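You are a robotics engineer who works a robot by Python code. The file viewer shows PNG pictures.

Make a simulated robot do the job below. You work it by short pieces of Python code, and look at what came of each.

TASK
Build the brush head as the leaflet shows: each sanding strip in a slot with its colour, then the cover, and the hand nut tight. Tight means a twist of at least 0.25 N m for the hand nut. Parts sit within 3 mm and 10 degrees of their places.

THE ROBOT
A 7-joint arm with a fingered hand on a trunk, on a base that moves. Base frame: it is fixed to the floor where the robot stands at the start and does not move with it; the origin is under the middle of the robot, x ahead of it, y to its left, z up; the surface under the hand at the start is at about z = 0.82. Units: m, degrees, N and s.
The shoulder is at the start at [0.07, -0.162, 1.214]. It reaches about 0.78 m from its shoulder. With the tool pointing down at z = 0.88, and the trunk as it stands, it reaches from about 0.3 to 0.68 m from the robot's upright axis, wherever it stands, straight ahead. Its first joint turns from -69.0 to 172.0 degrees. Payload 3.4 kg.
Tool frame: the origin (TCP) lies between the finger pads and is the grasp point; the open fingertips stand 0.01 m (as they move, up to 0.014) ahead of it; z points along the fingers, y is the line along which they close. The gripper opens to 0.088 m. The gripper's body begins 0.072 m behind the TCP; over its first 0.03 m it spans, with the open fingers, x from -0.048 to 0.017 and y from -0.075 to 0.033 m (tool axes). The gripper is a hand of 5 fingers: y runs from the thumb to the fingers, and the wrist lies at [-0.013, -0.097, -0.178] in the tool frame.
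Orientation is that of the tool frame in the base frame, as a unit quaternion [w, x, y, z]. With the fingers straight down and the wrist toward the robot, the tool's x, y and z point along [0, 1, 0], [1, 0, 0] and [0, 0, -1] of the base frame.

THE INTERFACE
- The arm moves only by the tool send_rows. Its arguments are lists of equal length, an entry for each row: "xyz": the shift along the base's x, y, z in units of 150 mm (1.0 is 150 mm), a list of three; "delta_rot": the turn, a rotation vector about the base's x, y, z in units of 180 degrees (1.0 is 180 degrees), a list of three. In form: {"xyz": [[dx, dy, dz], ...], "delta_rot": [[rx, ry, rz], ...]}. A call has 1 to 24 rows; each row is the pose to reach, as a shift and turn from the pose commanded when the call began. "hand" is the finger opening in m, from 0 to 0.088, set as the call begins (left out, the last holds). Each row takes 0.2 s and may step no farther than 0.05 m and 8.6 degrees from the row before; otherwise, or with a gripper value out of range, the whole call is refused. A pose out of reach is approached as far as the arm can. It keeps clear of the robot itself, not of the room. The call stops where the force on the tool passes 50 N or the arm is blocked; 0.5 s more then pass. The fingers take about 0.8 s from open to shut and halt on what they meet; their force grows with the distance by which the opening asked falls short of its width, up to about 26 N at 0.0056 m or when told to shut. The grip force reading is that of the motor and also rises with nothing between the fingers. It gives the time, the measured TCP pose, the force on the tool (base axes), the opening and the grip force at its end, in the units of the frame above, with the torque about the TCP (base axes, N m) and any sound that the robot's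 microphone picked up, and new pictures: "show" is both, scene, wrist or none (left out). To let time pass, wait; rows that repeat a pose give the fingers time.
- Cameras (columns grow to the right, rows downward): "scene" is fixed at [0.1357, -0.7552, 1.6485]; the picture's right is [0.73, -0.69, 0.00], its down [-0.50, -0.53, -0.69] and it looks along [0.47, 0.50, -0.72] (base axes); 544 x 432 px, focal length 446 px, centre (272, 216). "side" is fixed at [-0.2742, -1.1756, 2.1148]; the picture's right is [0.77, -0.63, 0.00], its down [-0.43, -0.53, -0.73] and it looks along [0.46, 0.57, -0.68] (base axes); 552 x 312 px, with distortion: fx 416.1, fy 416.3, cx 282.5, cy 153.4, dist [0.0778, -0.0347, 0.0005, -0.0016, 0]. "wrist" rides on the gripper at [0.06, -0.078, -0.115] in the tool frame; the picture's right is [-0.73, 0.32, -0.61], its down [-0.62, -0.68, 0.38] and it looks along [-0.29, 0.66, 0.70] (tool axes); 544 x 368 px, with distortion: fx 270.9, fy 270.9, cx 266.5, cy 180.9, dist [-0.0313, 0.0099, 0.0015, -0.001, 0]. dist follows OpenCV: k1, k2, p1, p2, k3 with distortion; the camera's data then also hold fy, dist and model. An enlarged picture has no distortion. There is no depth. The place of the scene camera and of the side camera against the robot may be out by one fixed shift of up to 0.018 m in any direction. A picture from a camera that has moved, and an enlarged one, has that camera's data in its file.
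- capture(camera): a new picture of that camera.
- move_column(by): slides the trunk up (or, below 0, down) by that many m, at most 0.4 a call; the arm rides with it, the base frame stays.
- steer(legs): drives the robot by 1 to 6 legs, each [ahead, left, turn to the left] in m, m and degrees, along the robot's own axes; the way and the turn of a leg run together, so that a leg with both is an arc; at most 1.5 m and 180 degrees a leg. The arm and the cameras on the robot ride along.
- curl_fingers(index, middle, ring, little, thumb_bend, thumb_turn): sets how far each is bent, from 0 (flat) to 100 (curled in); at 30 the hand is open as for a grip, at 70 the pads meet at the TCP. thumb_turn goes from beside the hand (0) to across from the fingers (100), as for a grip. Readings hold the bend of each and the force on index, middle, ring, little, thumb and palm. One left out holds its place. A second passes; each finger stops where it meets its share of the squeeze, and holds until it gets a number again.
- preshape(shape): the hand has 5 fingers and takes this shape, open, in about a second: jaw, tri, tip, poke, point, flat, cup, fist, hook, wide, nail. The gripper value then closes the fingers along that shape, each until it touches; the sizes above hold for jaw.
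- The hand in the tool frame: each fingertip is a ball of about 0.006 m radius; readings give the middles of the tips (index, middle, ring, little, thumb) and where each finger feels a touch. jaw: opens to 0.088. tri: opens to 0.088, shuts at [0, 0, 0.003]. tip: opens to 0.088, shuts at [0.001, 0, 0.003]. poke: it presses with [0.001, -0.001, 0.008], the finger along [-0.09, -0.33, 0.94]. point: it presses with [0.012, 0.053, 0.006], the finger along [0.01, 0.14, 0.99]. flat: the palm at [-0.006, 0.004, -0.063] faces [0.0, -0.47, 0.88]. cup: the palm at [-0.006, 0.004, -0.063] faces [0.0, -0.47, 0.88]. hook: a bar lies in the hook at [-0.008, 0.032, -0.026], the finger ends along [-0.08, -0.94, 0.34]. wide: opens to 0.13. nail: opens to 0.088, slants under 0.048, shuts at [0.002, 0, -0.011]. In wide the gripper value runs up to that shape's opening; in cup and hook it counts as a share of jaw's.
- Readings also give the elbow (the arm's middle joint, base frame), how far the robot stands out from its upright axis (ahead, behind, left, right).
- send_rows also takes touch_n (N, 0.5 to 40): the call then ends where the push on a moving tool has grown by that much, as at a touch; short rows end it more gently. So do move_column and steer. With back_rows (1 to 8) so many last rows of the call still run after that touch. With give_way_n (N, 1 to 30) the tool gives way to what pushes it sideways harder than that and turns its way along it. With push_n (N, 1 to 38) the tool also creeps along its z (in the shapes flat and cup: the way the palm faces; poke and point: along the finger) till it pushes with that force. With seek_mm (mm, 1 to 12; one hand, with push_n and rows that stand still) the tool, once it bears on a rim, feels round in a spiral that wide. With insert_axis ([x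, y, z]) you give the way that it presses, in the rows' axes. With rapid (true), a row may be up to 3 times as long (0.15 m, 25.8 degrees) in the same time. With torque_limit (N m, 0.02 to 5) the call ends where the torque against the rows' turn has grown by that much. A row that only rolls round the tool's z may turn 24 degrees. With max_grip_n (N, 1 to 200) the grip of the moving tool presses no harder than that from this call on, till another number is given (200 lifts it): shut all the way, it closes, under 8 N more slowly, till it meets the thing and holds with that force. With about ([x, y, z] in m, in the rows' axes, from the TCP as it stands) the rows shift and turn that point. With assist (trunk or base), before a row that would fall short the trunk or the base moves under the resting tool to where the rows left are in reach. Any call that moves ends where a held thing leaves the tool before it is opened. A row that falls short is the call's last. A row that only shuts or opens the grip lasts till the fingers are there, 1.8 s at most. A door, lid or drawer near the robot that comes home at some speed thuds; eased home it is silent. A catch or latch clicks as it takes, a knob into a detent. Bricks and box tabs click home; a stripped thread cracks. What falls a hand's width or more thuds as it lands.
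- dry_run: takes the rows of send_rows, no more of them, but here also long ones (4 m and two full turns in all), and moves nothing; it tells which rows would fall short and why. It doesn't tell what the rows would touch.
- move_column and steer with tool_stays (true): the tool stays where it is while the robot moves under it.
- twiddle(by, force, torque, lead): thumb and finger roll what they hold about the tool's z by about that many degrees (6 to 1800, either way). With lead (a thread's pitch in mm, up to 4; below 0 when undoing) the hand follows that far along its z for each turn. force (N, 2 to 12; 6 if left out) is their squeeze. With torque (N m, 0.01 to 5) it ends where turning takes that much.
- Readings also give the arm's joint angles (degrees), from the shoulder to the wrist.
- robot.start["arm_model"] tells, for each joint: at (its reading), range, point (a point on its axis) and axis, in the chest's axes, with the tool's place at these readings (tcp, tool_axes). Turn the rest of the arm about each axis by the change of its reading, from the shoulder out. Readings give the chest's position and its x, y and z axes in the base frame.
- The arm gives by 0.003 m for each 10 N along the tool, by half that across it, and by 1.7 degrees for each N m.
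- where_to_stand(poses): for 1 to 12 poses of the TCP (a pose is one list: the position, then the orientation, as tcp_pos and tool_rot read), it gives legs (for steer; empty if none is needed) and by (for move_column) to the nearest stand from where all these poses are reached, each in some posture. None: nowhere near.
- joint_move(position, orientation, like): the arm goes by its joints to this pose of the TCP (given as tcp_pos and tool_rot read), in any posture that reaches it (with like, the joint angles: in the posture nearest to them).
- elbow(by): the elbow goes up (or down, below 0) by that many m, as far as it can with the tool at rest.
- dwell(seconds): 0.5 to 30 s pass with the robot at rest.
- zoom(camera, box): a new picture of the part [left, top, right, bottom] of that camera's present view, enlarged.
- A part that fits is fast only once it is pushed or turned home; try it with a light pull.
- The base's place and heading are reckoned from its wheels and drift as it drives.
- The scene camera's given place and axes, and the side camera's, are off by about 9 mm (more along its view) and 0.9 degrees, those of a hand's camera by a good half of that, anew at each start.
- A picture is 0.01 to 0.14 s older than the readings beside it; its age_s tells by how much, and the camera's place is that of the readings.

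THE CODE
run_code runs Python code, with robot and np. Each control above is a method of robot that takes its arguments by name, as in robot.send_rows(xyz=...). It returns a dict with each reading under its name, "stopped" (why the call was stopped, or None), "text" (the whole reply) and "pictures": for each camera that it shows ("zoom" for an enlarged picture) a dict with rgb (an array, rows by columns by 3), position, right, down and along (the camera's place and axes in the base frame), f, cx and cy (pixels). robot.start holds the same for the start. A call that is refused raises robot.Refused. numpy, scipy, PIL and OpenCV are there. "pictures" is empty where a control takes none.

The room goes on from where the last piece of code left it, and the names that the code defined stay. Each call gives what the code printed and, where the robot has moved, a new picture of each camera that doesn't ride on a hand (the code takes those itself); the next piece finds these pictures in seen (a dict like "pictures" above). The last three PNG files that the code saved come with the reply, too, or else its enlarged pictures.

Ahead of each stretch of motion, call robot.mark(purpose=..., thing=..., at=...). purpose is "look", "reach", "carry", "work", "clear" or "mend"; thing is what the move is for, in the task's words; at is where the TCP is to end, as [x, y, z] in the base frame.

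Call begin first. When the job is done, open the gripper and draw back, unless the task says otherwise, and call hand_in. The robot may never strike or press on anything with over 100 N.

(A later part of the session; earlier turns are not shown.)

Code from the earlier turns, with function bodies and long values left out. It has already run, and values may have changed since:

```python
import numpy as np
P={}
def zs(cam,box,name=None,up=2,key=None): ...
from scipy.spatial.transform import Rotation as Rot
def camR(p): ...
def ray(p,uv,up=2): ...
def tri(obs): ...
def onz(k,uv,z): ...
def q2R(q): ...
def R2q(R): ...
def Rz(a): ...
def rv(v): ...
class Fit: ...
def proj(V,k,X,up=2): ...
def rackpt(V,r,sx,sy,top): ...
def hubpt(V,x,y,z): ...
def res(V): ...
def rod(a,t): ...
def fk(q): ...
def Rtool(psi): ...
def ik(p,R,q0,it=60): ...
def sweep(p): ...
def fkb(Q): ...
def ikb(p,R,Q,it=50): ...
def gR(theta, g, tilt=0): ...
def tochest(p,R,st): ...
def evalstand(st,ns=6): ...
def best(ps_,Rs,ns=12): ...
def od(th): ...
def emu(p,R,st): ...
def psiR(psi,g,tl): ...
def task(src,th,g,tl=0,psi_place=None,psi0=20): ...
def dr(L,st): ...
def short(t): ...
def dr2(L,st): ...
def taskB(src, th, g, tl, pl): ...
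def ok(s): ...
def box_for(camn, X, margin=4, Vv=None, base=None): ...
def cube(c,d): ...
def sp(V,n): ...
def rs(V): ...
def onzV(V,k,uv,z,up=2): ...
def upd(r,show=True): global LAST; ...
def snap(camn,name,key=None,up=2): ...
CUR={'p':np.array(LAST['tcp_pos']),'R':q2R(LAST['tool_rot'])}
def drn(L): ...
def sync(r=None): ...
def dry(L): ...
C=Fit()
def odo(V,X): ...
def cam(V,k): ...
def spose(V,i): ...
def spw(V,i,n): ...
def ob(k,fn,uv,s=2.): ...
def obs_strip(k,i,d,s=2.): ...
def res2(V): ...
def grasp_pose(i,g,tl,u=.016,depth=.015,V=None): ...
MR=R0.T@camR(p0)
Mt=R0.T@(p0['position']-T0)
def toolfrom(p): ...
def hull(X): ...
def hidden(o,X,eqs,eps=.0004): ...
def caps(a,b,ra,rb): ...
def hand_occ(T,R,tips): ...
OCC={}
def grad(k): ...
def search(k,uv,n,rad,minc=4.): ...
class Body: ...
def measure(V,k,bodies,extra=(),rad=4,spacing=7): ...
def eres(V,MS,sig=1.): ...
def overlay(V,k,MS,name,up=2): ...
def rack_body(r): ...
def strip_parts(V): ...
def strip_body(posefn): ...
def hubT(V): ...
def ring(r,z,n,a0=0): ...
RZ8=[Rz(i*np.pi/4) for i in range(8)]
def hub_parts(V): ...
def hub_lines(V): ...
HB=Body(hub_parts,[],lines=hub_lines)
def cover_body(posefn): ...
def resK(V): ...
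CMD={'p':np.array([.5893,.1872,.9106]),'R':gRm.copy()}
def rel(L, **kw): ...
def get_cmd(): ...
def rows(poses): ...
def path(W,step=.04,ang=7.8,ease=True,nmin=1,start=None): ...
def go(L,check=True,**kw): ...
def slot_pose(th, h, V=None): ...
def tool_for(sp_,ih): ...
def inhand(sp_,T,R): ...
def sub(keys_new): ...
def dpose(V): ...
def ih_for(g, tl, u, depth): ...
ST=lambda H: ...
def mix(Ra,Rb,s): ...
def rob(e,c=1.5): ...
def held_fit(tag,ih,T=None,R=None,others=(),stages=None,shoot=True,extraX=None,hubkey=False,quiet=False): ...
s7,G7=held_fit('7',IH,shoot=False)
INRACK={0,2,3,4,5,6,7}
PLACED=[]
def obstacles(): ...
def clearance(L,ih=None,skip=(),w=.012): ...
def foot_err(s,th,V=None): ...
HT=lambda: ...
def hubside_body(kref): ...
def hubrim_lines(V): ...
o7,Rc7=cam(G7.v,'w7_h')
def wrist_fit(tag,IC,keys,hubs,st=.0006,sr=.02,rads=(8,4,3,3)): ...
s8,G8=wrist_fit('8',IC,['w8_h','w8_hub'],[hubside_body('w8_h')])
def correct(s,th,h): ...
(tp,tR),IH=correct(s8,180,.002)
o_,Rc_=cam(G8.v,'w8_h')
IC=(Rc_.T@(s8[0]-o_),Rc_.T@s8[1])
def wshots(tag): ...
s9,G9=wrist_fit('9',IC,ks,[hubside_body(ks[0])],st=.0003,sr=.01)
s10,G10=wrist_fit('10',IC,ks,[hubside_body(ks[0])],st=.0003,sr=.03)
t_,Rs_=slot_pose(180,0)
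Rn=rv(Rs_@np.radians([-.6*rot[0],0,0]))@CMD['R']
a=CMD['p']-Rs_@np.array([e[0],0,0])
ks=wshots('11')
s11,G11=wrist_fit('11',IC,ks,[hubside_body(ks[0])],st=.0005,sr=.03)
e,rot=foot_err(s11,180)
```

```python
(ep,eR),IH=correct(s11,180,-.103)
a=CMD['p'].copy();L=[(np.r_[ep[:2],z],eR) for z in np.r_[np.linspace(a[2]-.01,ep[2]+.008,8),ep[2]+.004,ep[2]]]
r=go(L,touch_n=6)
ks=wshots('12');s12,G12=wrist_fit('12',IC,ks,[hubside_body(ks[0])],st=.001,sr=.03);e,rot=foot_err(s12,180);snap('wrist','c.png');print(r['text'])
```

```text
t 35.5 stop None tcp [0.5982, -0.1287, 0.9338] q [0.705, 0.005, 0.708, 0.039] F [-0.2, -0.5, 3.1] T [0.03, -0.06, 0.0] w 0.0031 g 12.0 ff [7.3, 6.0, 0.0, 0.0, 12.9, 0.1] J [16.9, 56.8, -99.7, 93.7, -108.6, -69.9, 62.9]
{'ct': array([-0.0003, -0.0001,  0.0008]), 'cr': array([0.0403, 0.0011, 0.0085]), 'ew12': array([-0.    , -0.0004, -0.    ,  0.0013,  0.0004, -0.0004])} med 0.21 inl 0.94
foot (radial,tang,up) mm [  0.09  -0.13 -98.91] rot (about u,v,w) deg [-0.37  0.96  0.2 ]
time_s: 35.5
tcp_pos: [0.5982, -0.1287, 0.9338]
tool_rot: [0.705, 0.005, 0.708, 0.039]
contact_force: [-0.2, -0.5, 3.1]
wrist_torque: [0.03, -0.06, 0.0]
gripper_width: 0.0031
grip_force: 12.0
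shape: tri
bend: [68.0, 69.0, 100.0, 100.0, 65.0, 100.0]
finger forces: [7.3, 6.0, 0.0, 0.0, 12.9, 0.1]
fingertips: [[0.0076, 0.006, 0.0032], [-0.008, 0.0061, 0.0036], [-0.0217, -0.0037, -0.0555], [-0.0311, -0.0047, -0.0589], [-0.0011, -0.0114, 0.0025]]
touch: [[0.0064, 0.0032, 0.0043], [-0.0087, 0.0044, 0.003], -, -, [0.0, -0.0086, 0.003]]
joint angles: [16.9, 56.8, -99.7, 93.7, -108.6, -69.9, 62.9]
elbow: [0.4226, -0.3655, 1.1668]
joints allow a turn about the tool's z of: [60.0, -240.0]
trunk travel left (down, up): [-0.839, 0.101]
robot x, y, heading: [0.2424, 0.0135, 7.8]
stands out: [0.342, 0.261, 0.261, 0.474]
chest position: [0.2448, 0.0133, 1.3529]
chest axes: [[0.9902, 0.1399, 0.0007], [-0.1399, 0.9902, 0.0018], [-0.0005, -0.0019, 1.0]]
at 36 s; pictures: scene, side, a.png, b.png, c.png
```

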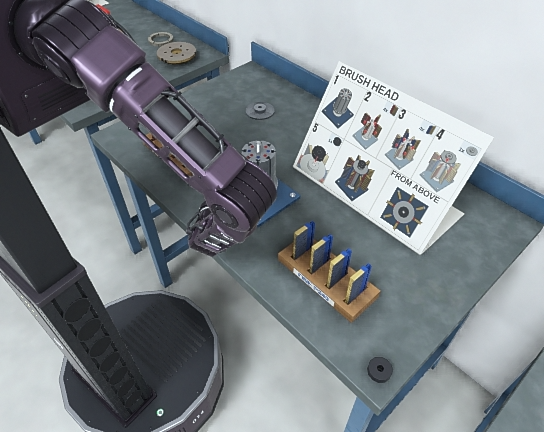

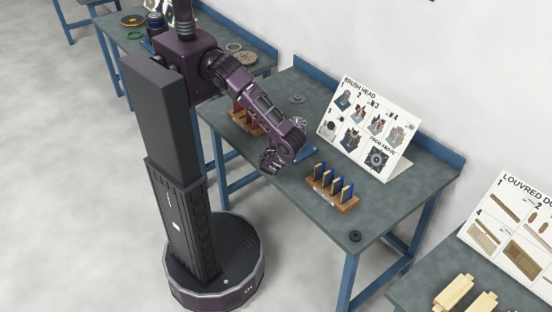

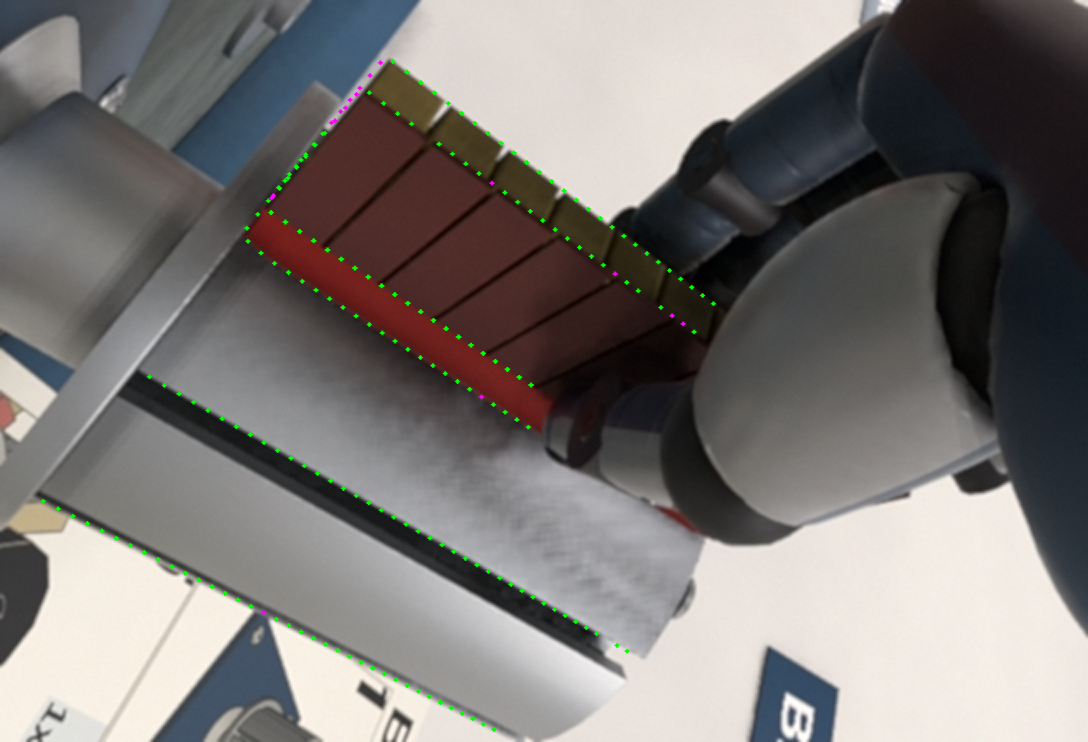

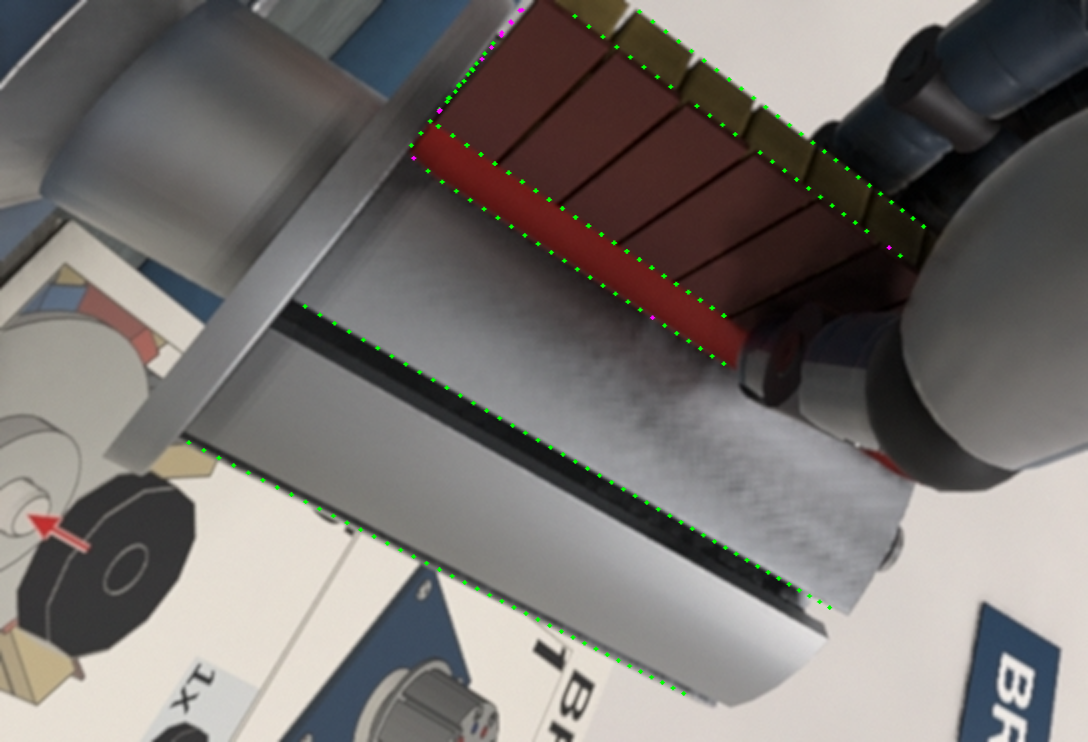

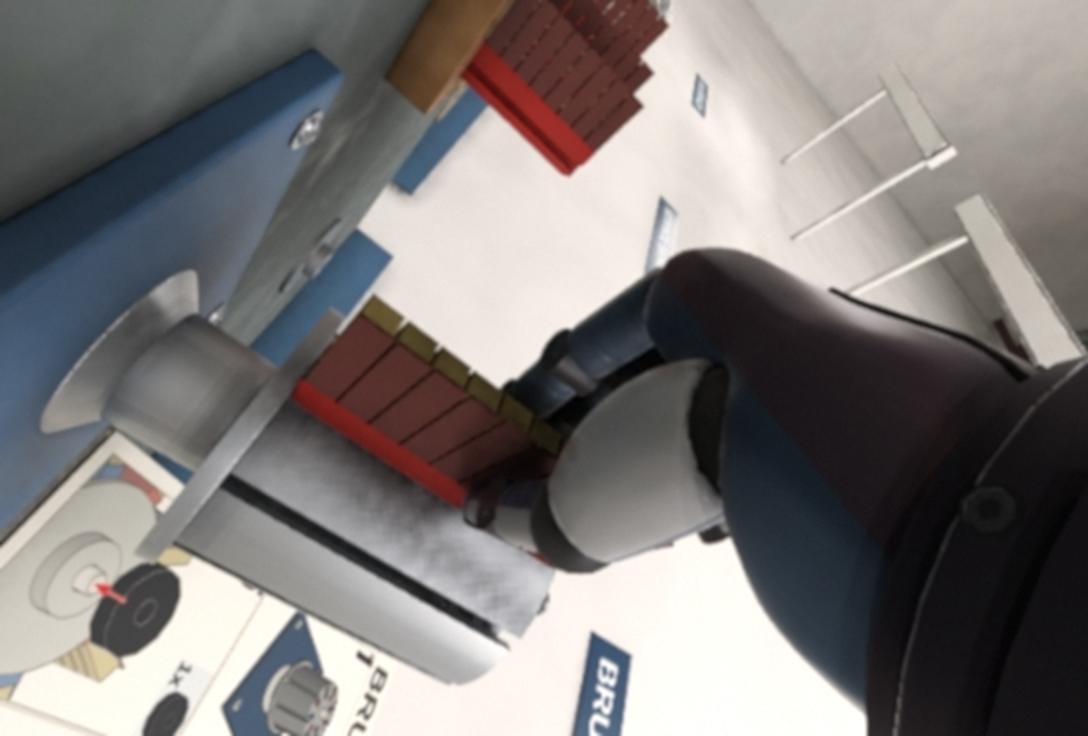

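```python
a=CMD['p'].copy();Ra=CMD['R'].copy()
robot.mark(purpose='clear',thing='red sanding strip',at=(a+[-.045,0,.1]).tolist())
r=go([(a+[0,0,.001],Ra)],hand=0.034,check=False)
r=go(path([(a+[-.02,0,.004],Ra),(a+[-.045,0,.03],Ra)],step=.02))
PLACED.append(180)
r=upd(robot.move_column(by=0.088));sync();CMD['p']=get_cmd();print(CMD['p'],r['trunk travel left (down, up)'])
def plan_pick(i,g,tl,u=.013,depth=.022):
    ih=ih_for(g,tl,u,depth);t,R=spose(C.v,i);R=Rz(np.pi+C.v[f'r{i}'][2]);return tool_for((t,R),ih),ih
def ypsi(R): return np.degrees(np.arctan2(R[1,1],R[0,1]))
def carry_path(start,ih,th,dth,h=.007,via=None,n=6,zc=None,step=.036,ang=7.6):
    # lift out of the rack, then swing the strip by dth (deg) while going over to the slot
    a,Ra=start;hp,hR=tool_for(slot_pose(th,h),ih)
    L=[(a+[0,0,z],Ra) for z in(.008,.02,.036)]
    Rend=Rz(np.radians(dth))@Ra
    def Rm(s): return mix(np.eye(3),hR@Rend.T,s)@Rz(np.radians(dth*s))@Ra
    zc=zc or hp[2]+.018
    W=[(a+[0,0,.085],Rm(.02))]
    mid=(a+hp)/2 if via is None else np.array([via[0],via[1],0])
    for s in np.linspace(0,1,n+1)[1:-1]:
        p=(1-s)**2*a+2*s*(1-s)*mid+s*s*hp;p[2]=min(zc,a[2]+.085+(zc-a[2]-.085)*min(1,s*3.2));W.append((p,Rm(min(1,s*1.04))))
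    W.append((hp,hR))
    return L+path(W,start=L[-1],step=step,ang=ang),(hp,hR)
def dry_multi(*Ls):
    L=[x for l in Ls for x in l];return dry(L)
for tl in(10,20,30):
    (gp,gRm),IH=plan_pick(0,'A',tl)
    La=path([(np.array([.55,-.02,1.04]),mix(CMD['R'],gRm,.5)),(gp+[-.01,-.05,.085],mix(CMD['R'],gRm,.95)),(gp+[0,0,.045],gRm)])+[(gp+[0,0,z],gRm) for z in(.025,.008,0)]
    Lc,(hp,hR)=carry_path((gp,gRm),IH,90,-90);ep,eR=tool_for(slot_pose(90,-.1),IH)
    print(tl,len(La),len(Lc),dry_multi(La,Lc,[(hp-[0,0,.05],hR),(ep,eR)]),clearance(La,w=.034))
```

```text
t 36.2 stop None tcp [0.5978, -0.1288, 0.9324] q [0.704, 0.004, 0.709, 0.038] F [-0.8, -0.3, 0.5] T [-0.01, 0.02, 0.0] w 0.0091 g 0.1 ff [0.1, 0.0, 0.0, 0.0, 0.1, 0.0] J [16.9, 56.9, -99.7, 93.9, -108.5, -69.7, 62.9]
t 37.6 stop None tcp [0.5537, -0.13, 0.9619] q [0.703, 0.004, 0.71, 0.038] F [-0.1, 0.5, 0.3] T [0.0, 0.01, -0.01] w 0.0341 g 0.1 ff [0.0, 0.0, 0.0, 0.0, 0.1, 0.0] J [9.5, 62.0, -96.8, 104.2, -111.1, -70.3, 56.1]
t 39.3 stop None tcp [0.5552, -0.1306, 1.0498] q [0.704, 0.004, 0.709, 0.038] F [0.4, 0.0, 0.7] T [-0.01, -0.02, 0.02] w 0.0341 g 0.1 ff [0.0, 0.1, 0.0, 0.0, 0.0, 0.0] J [9.8, 61.9, -97.1, 104.0, -111.1, -70.5, 56.2]
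[ 0.5538 -0.1303  1.05  ] [-0.927, 0.013]
10 17 18 OK {'hand-st0': (2, 16)}
20 16 18 OK {'hand-st0': (4, 15)}
30 15 18 r20,21,22:thearmwouldmeettherobot'sbody:5.0 {'hand-st0': (5, 14)}
at 39 s; pictures: scene, side
```

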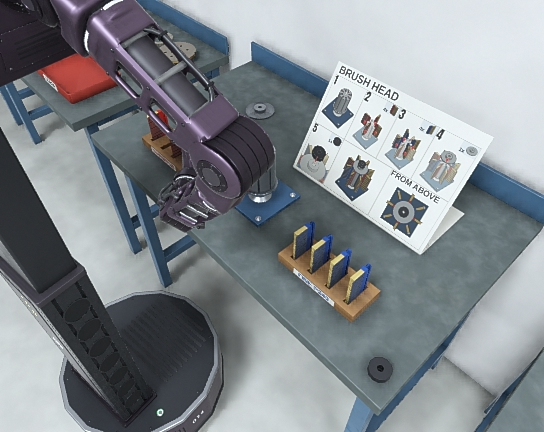

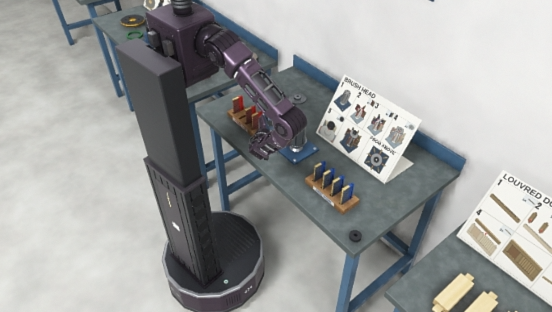

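```python
(gp,gRm),IH=plan_pick(0,'A',15)
La=path([(np.array([.55,-.02,1.04]),mix(CMD['R'],gRm,.5)),(gp+[-.01,-.05,.085],mix(CMD['R'],gRm,.95)),(gp+[0,0,.05],gRm)])+[(gp+[0,0,z],gRm) for z in(.028,.01,0)]
Lc,(hp,hR)=carry_path((gp,gRm),IH,90,-90);ep,eR=tool_for(slot_pose(90,-.1),IH)
d=dry_multi(La,Lc,[(hp-[0,0,.05],hR),(ep,eR)]);print(d);assert d=='OK'
robot.mark(purpose='reach',thing='red sanding strip',at=gp.tolist())
r=go(La,hand=.034);print(CUR['p']-CMD['p'])
r=go([(CMD['p'],CMD['R'])],hand=0.0,max_grip_n=12,check=False);print(r['fingertips'],r.get('touch'))
robot.mark(purpose='carry',thing='red sanding strip',at=ep.tolist())
r=go(Lc[:3]);print(r['fingertips'],r.get('touch'));INRACK.discard(0)
s13,G13=held_fit('13',IH)
```

```text
OK
t 43.4 stop None tcp [0.5945, 0.2396, 0.9027] q [0.131, -0.002, 0.991, 0.002] F [0.1, -0.1, 0.1] T [0.01, 0.02, 0.03] w 0.0341 g 0.2 ff [0.0, 0.0, 0.0, 0.1, 0.0, 0.1] J [39.0, 2.0, -95.9, 67.2, 23.2, -29.9, 4.4]
[ 0.0015  0.0025 -0.0009]
t 45.1 stop None tcp [0.5947, 0.2395, 0.9027] q [0.131, -0.002, 0.991, 0.002] F [0.2, 0.0, 1.0] T [0.02, 0.01, 0.0] w 0.0049 g 11.8 ff [7.3, 4.9, 0.0, 0.1, 11.7, 0.1] J [39.0, 2.0, -95.9, 67.2, 23.2, -29.9, 4.4]
[[0.0082, 0.0077, 0.0034], [-0.0082, 0.0094, 0.0033], [-0.0211, -0.0059, -0.0489], [-0.0297, -0.0075, -0.0538], [-0.0002, -0.0107, 0.0036]] [[0.0079, 0.0048, 0.0038], [-0.0072, 0.0055, 0.0034], None, None, [-0.0004, -0.0062, 0.0032]]
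t 46.1 stop None tcp [0.5929, 0.2367, 0.939] q [0.131, -0.001, 0.991, 0.002] F [0.1, 0.0, 0.8] T [0.01, -0.01, 0.03] w 0.0048 g 11.8 ff [6.8, 5.4, 0.0, 0.1, 12.1, 0.1] J [41.2, 5.2, -94.3, 77.7, 23.2, -37.4, 5.8]
[[0.0071, 0.0079, 0.0037], [-0.0072, 0.0093, 0.0033], [-0.0211, -0.0051, -0.0536], [-0.0303, -0.0063, -0.0573], [-0.0002, -0.0107, 0.0036]] [[0.0067, 0.0034, 0.0044], [-0.0079, 0.0056, 0.0027], None, None, [-0.0002, -0.0071, 0.0036]]
shift mm [ 0.2728  0.7004 -0.9454] rot deg [-1.0862 -0.6667  1.8439] ew [-0.0011  0.0001 -0.0003  0.0001  0.0011  0.0005] med 0.2 inl 0.97 415
at 46 s; pictures: scene, side, a.png, b.png
```

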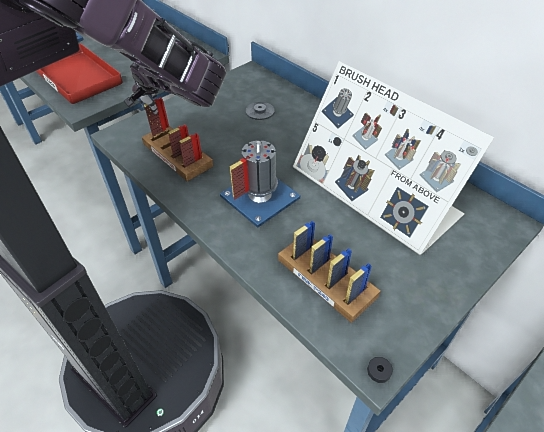

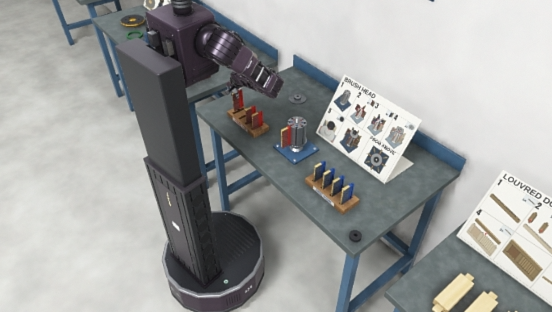

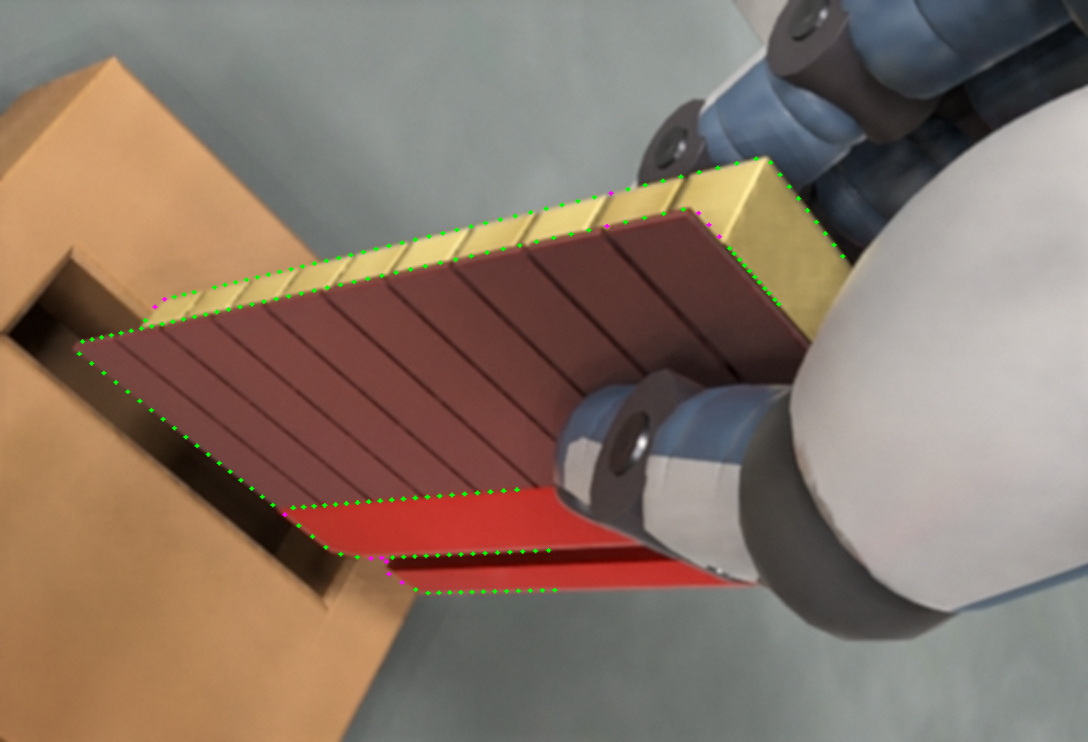

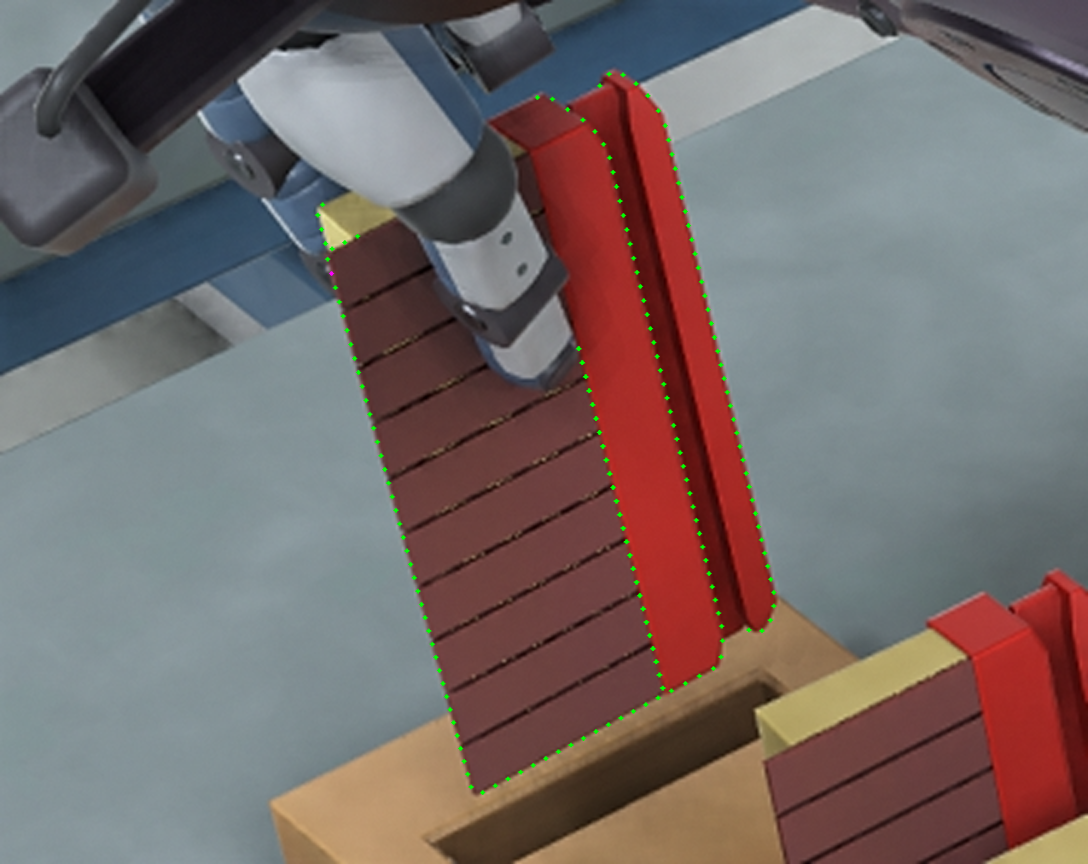

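```python
def carry_path(start,ih,th,dth,h=.007,via=None,n=6,zc=None,step=.032,ang=7.2,lift=True,rexp=1.):
    a,Ra=start;hp,hR=tool_for(slot_pose(th,h),ih)
    L=[(a+[0,0,z],Ra) for z in(.008,.02,.036)] if lift else []
    if lift: a=a+[0,0,.036]
    Rend=Rz(np.radians(dth))@Ra
    def Rm(s): return mix(np.eye(3),hR@Rend.T,s)@Rz(np.radians(dth*s))@Ra
    zc=zc or hp[2]+.016
    z1=a[2]+.06
    W=[(np.r_[a[:2],z1],Rm(.02))]
    mid=(a+hp)/2 if via is None else np.array([via[0],via[1],0])
    for s in np.linspace(0,1,n+1)[1:-1]:
        p=(1-s)**2*a+2*s*(1-s)*mid+s*s*hp;p[2]=z1+(zc-z1)*min(1,(s*2.6)**.6);W.append((p,Rm(min(1,(s*1.04)**rexp))))
    W.append((hp,hR))
    return L+path(W,start=(a,Ra),step=step,ang=ang),(hp,hR)
def cam_rel(s,G,tag):
    o,Rc=cam(G.v,f'w{tag}_h');return Rc.T@(s[0]-o),Rc.T@s[1]
IH=inhand(s13,(CUR['p']+CMD['p'])/2,CMD['R']);IC=cam_rel(s13,G13,'13')
Lc,(hp,hR)=carry_path((CMD['p'],CMD['R']),IH,90,-90,lift=False);ep,eR=tool_for(slot_pose(90,-.1),IH)
d=dry_multi(Lc,[(hp-[0,0,.05],hR),(ep,eR)]);c=clearance(Lc,IH);print(d,len(Lc),c,clearance([(hp,hR),(ep,eR)]));assert d=='OK'
r=go(Lc);print(r['fingertips'])
def placed_bodies(): return [Body((lambda V,th=th:[slot_pose(th,-V['L'][0],V)[0]+x@slot_pose(th,0,V)[1].T for x in strip_parts(V)]),[]) for th in PLACED]
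if not r['stopped']:
    s14,G14=held_fit('14',IH,others=[HB]+placed_bodies(),extraX=HT());foot_err(s14,90)
```

```text
OK 16 {'held-hub': (7, 15), 'held-stud': (22, 15), 'held-rackR': (23, 0)} {'hand-hub': (3, 1)}
t 49.8 stop None tcp [0.6633, -0.0658, 1.0612] q [0.092, 0.708, 0.696, -0.082] F [-0.6, 0.5, 0.3] T [-0.04, -0.02, 0.02] w 0.0047 g 11.7 ff [7.0, 4.7, 0.0, 0.1, 11.6, 0.0] J [93.9, 21.6, -145.4, 125.1, 31.5, -80.7, 131.6]
[[0.0071, 0.0079, 0.0037], [-0.0066, 0.008, 0.0027], [-0.0206, -0.0052, -0.0547], [-0.0313, -0.0053, -0.0589], [-0.0002, -0.0107, 0.0036]]
shift mm [-0.3101  2.9892  2.198 ] rot deg [ 0.0957  0.273  -1.2346] ew [ 0.0007  0.0003  0.0008  0.0003 -0.0001  0.0003] med 0.26 inl 0.97 669
foot (radial,tang,up) mm [ 0.71 -0.38  8.66] rot (about u,v,w) deg [ 0.2  -0.24 -0.71]
at 50 s; pictures: scene, side, a.png, b.png
```

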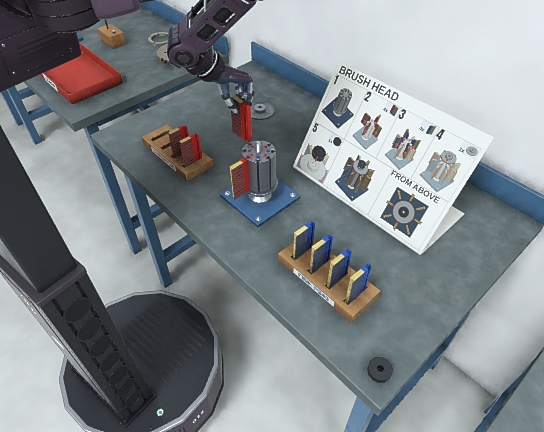

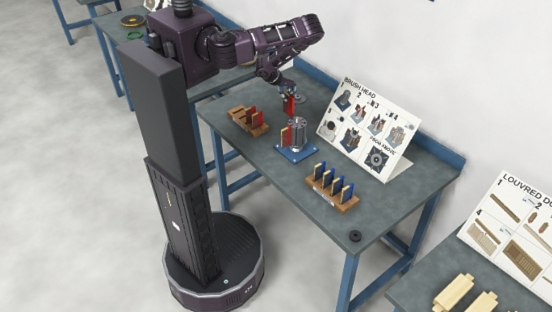

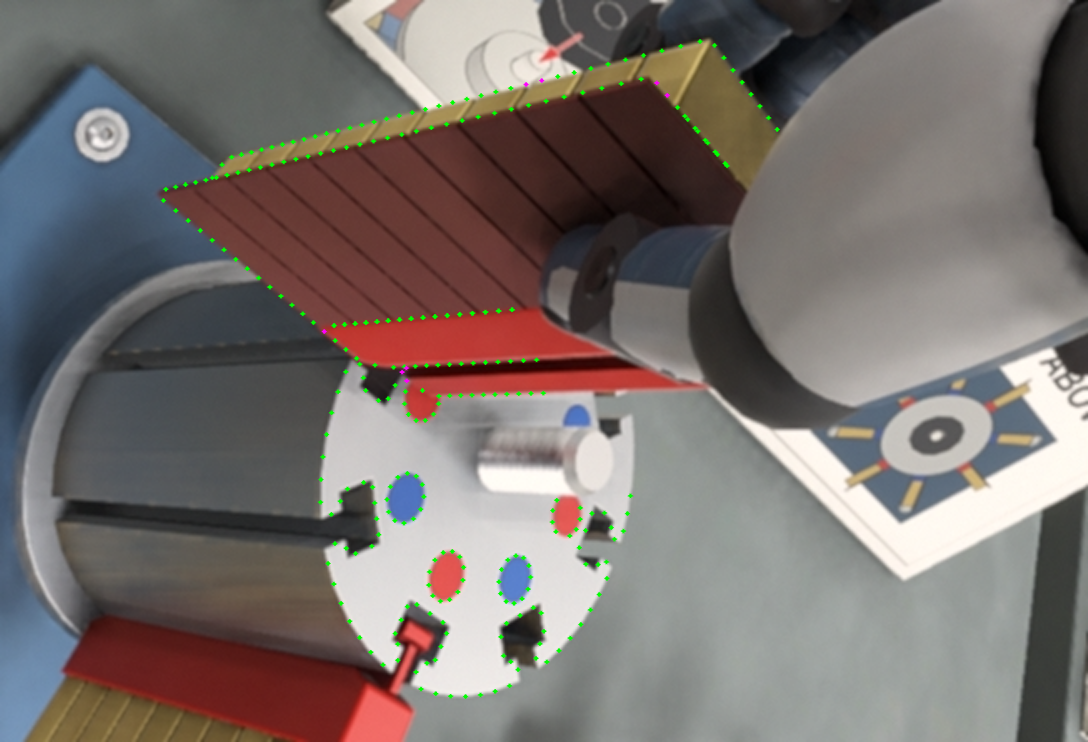

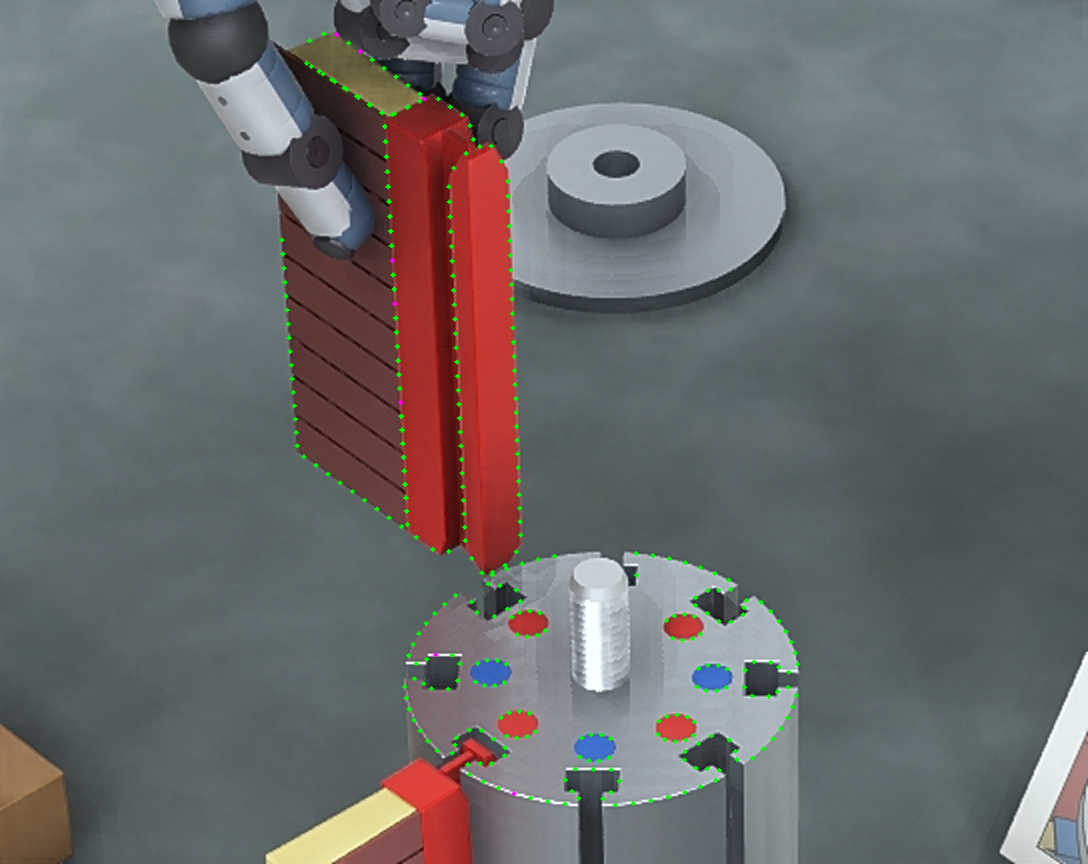

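```python
def insert(s,th,touch=6,end=-.1015):
    global IH
    e,_=foot_err(s,th);(ep,eR),IH=correct(s,th,end);z0=ep[2]-end
    hs=[h for h in(.004,0,-.005,-.015,-.03,-.045,-.06,-.075,-.088,-.096,end) if h<e[2]-.0015]
    L=[(np.r_[ep[:2],z0+h],eR) for h in hs]
    robot.mark(purpose='work',thing=('red' if th%90==0 else 'blue')+' sanding strip',at=ep.tolist())
    r=go(L,touch_n=touch);print('depth by reading',round((CUR['p'][2]-z0)*1000,1));return r
r=insert(s14,90)
s15,G15=held_fit('15',IH,others=[HB]+placed_bodies(),extraX=HT(),stages=[(['s_h15'],8),(['s_h15','w15_h'],6),(['s_h15','w15_h'],3)]);foot_err(s15,90)
```

```text
foot (radial,tang,up) mm [ 0.71 -0.38  8.66] rot (about u,v,w) deg [ 0.2  -0.24 -0.71]
t 55.2 stop stopped in row 11: the force on the tool changed by as much as was asked; the commanded pose now lies on the row's line, as far along as the tool got tcp [0.6614, -0.065, 0.9526] q [0.095, 0.704, 0.699, -0.082] F [-0.1, -2.3, 1.1] T [0.01, 0.0, -0.01] w 0.0047 g 12.3 ff [8.1, 5.2, 0.0, 0.0, 13.2, 0.1] J [74.6, 19.7, -143.7, 105.7, 21.4, -77.1, 130.3]

cmd [ 0.6609 -0.0639  0.9522]
depth by reading -100.2
shift mm [-0.7202  1.5455  0.0956] rot deg [-1.3839 -1.4254 -0.0209] ew [ 0.0006 -0.0001  0.0003 -0.0004 -0.0004  0.0009] med 0.34 inl 0.84 412
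foot (radial,tang,up) mm [ -1.52  -1.95 -99.26] rot (about u,v,w) deg [-1.43  1.29  0.39]
at 55 s; pictures: scene, side, a.png, b.png
```

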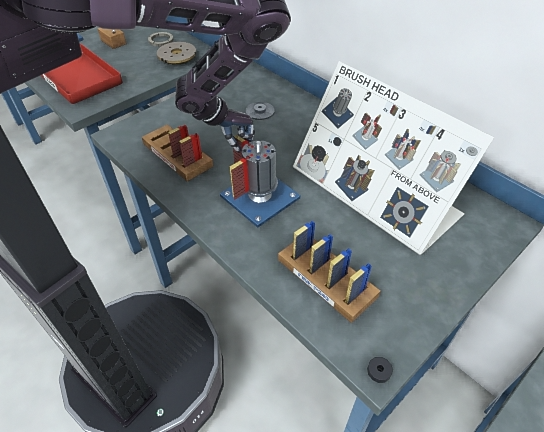

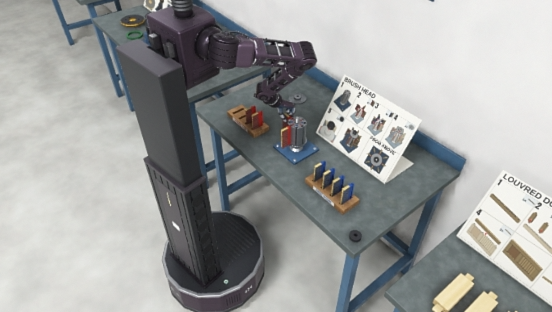

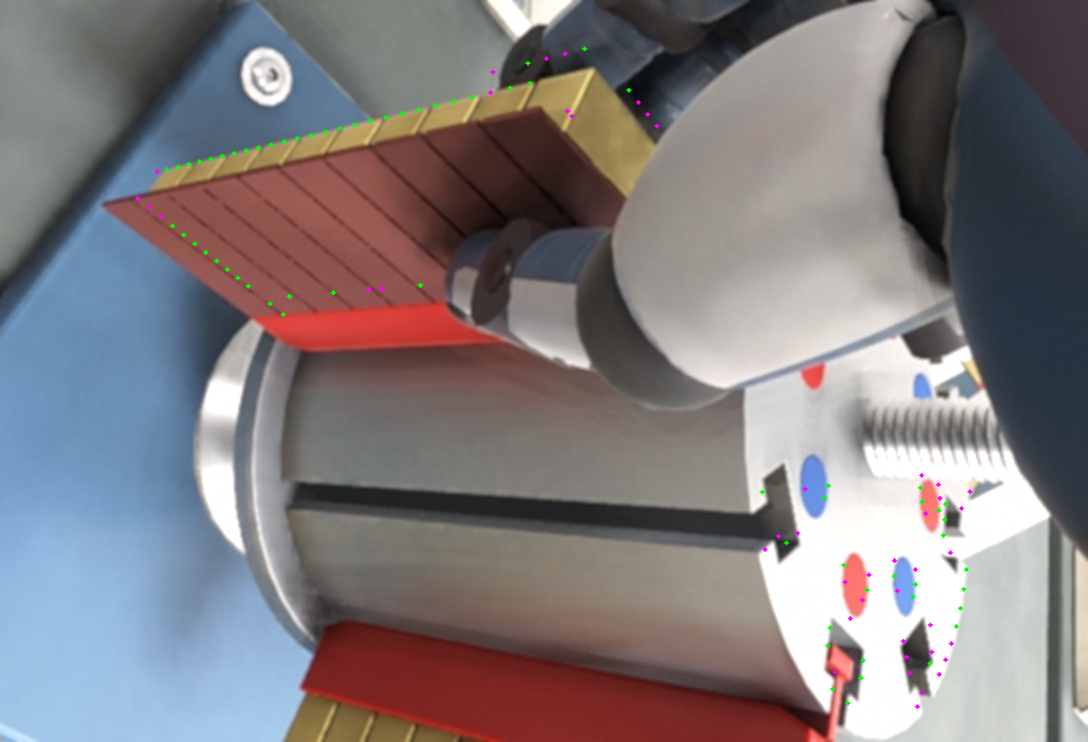

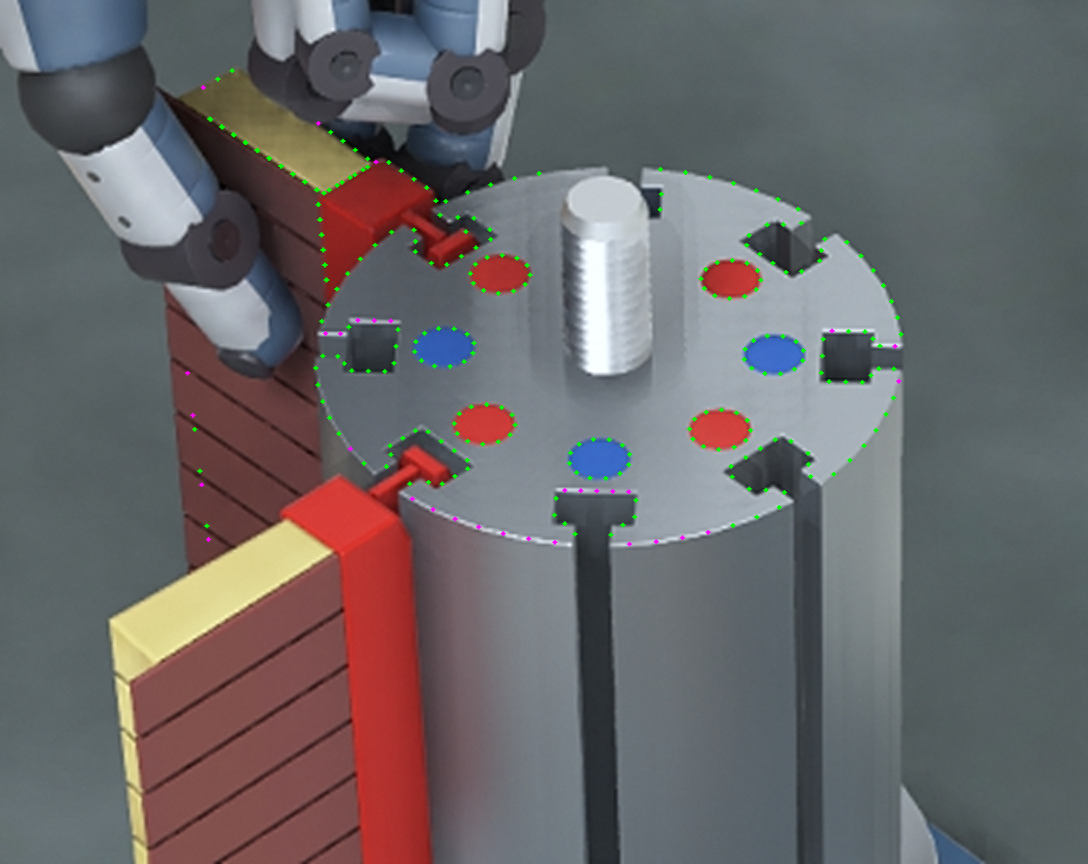

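```python
def nrm(k,uv): p=P[k];return np.array([(uv[0]/2-p['cx'])/p['f'],(uv[1]/2-p['cy'])/p['f']])
print('thumb pivot',nrm('w13_h',(630,447)),nrm('w14_h',(598,270)),nrm('w15_h',(497,274)))
print(toolfrom(P['w15_h'])[0],CUR['p'],np.degrees(Rot.from_matrix(toolfrom(P['w15_h'])[1]@CUR['R'].T).as_rotvec()))
print({k:v for k,v in P['w15_h'].items() if k not in('rgb','_g')})
s15,G15=held_fit('15b',IH,others=[HB]+placed_bodies(),extraX=HT(),stages=[(['s_h15b'],8),(['s_h15b','w15b_h'],6),(['s_h15b','w15b_h'],3)]);foot_err(s15,90)
print({k:v for k,v in P['w15b_h'].items() if k not in('rgb','_g')})
```

```text
thumb pivot [-0.0791  0.253 ] [-0.0839  0.2469] [-0.0797  0.256 ]
[ 0.6603 -0.0655  0.9519] [ 0.6614 -0.065   0.9526] [ 0.038   0.1066 -0.272 ]
{'position': array([0.5817, 0.0223, 1.0465]), 'right': array([ 0.3046, -0.5553,  0.774 ]), 'down': array([-0.6827, -0.6938, -0.229 ]), 'along': array([ 0.6641, -0.4586, -0.5905]), 'f': 527.0, 'cx': 290.5, 'cy': 2.1, 'age_s': 0.043, '_R': array([[ 0.3046, -0.6828,  0.6641],
       [-0.5552, -0.6938, -0.4586],
       [ 0.7739, -0.229 , -0.5904]])}
shift mm [-0.5586  1.747  -0.0968] rot deg [-1.3974 -1.4936  0.0208] ew [ 0.0007  0.0001  0.0004 -0.0004 -0.0004  0.001 ] med 0.32 inl 0.83 407
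foot (radial,tang,up) mm [ -1.33  -2.22 -99.44] rot (about u,v,w) deg [-1.5   1.3   0.43]
{'position': array([0.5817, 0.0223, 1.0465]), 'right': array([ 0.3046, -0.5553,  0.774 ]), 'down': array([-0.6827, -0.6938, -0.229 ]), 'along': array([ 0.6641, -0.4586, -0.5905]), 'f': 527.0, 'cx': 290.5, 'cy': 2.1, 'age_s': 0.043, '_R': array([[ 0.3046, -0.6828,  0.6641],
       [-0.5552, -0.6938, -0.4586],
       [ 0.7739, -0.229 , -0.5904]])}
at 55 s; pictures: a.png, b.png
```

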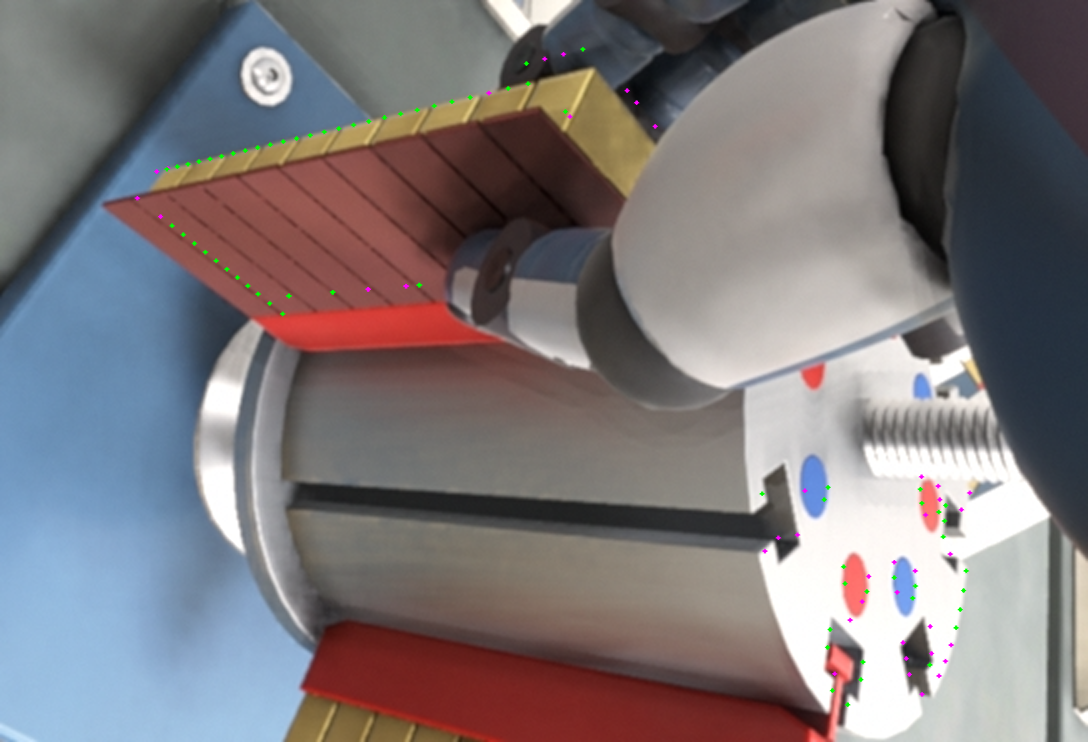

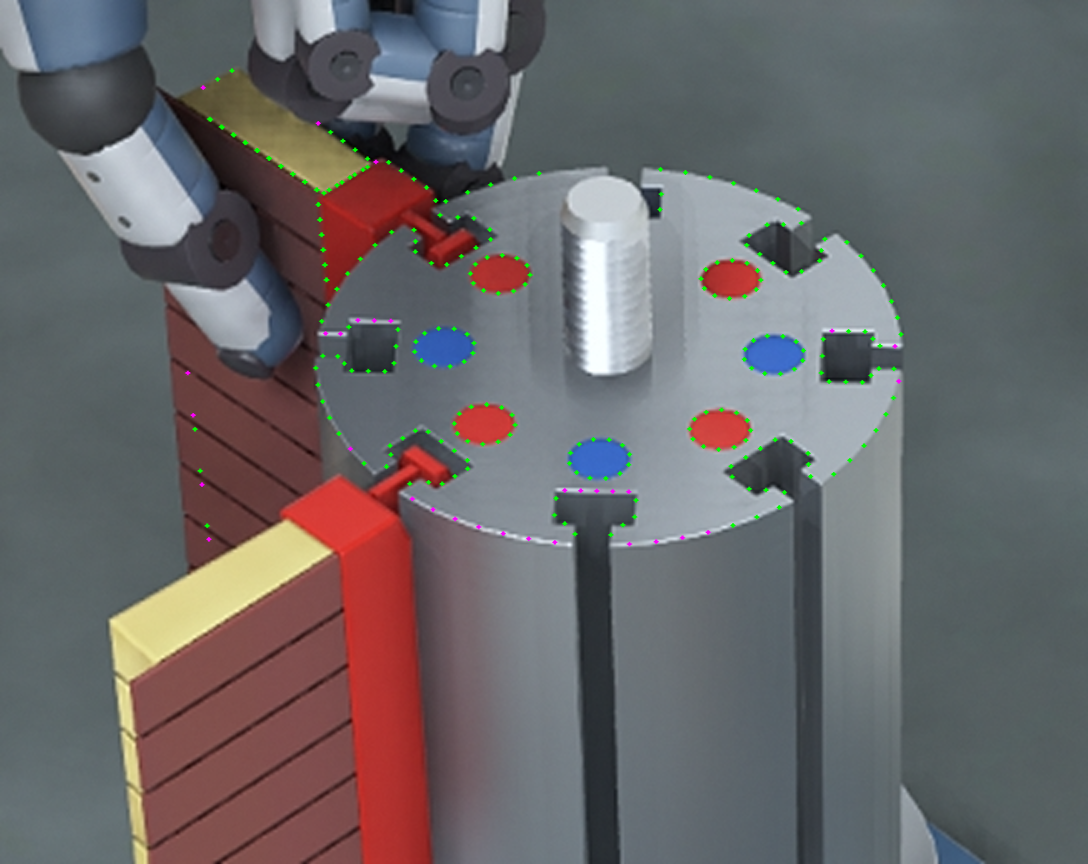

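```python
PLACED.append(90)
def approach_path(gp,gRm,dpsi,via=None,up=.04,zc=None,n=4,step=.04,ang=7.8,start=None):
    # rise off the strip just set, swing by dpsi (deg) on the way, come down over the next grasp
    a,Ra=start or (CMD['p'].copy(),CMD['R'].copy())
    Rend=Rz(np.radians(dpsi))@Ra
    def Rm(s): return mix(np.eye(3),gRm@Rend.T,s)@Rz(np.radians(dpsi*s))@Ra
    L=[(a+[0,0,z],Ra) for z in(.012,.032)]
    zc=zc or 1.035;b=gp+[0,0,.075];a1=a+[0,0,.055]
    W=[(a1,Rm(.03))];mid=(a1+b)/2 if via is None else np.array([via[0],via[1],0])
    for s in np.linspace(0,1,n+1)[1:-1]:
        p=(1-s)**2*a1+2*s*(1-s)*mid+s*s*b;p[2]=(1-s)*a1[2]+s*b[2]+(zc-(a1[2]+b[2])/2)*4*s*(1-s);W.append((p,Rm(s)))
    W+=[(b,Rm(.985)),(gp+[0,0,.048],gRm)]
    return L+path(W,start=L[-1],step=step,ang=ang,ease=False)+[(gp+[0,0,z],gRm) for z in(.026,.009,0)]
def try_all(i,g,tl,th,dpsi,dth,via=None,cvia=None,rexp=1.,verbose=True,**kw):
    (gp,gRm),ih=plan_pick(i,g,tl,**kw);La=approach_path(gp,gRm,dpsi,via)
    Lc,(hp,hR)=carry_path((gp,gRm),ih,th,dth,via=cvia,rexp=rexp);ep,eR=tool_for(slot_pose(th,-.1),ih)
    def thin(L,n): return [L[j] for j in np.unique(np.round(np.linspace(0,len(L)-1,n)).astype(int))]
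    d=dry(thin(La[1:],8)+thin(Lc[2:],12)+[(hp-[0,0,.05],hR),(ep,eR),(ep+[0,0,.06],eR)])
    if verbose: print(i,g,tl,th,cvia,rexp,len(La),len(Lc),d)
    return d
for i in(3,2):
  for tl in(20,28,36,44):
    for cvia in(None,(.53,-.1)):
        try_all(i,'A',tl,270,90,90,cvia=cvia)
```

```text
3 A 20 270 None 1.0 18 19 r14,20,21,23:j3:3.0
3 A 20 270 (0.53, -0.1) 1.0 18 19 r15,20,21,23:j3:13.0
3 A 28 270 None 1.0 18 19 OK
3 A 28 270 (0.53, -0.1) 1.0 18 19 r15,20:j3:10.0
3 A 36 270 None 1.0 18 19 r3,4:j3,6:19.0
3 A 36 270 (0.53, -0.1) 1.0 18 19 r3,4:j3,6:19.0
3 A 44 270 None 1.0 18 19 r2,3,4,5,6,7,20,21,22,23:j3,6:6.0
3 A 44 270 (0.53, -0.1) 1.0 18 19 r2,3,4,5,6,7,20,21,22,23:j3,6:6.0
2 A 20 270 None 1.0 18 19 r20:j5,7:201.0
2 A 20 270 (0.53, -0.1) 1.0 18 20 r15,20,21,23:j3:6.0
2 A 28 270 None 1.0 18 19 OK
2 A 28 270 (0.53, -0.1) 1.0 18 20 r15,20:j3:4.0
2 A 36 270 None 1.0 18 19 r2,3,4,5:j3,6:3.0
2 A 36 270 (0.53, -0.1) 1.0 18 20 r2,3,4,5,20:j3,6:3.0
2 A 44 270 None 1.0 18 19 r2,3,4,5,6,7,20,21,22,23:j3,6:6.0
2 A 44 270 (0.53, -0.1) 1.0 18 20 r2,3,4,5,6,7,20,21,22,23:j3,6:6.0
at 55 s; pictures: scene, side
```

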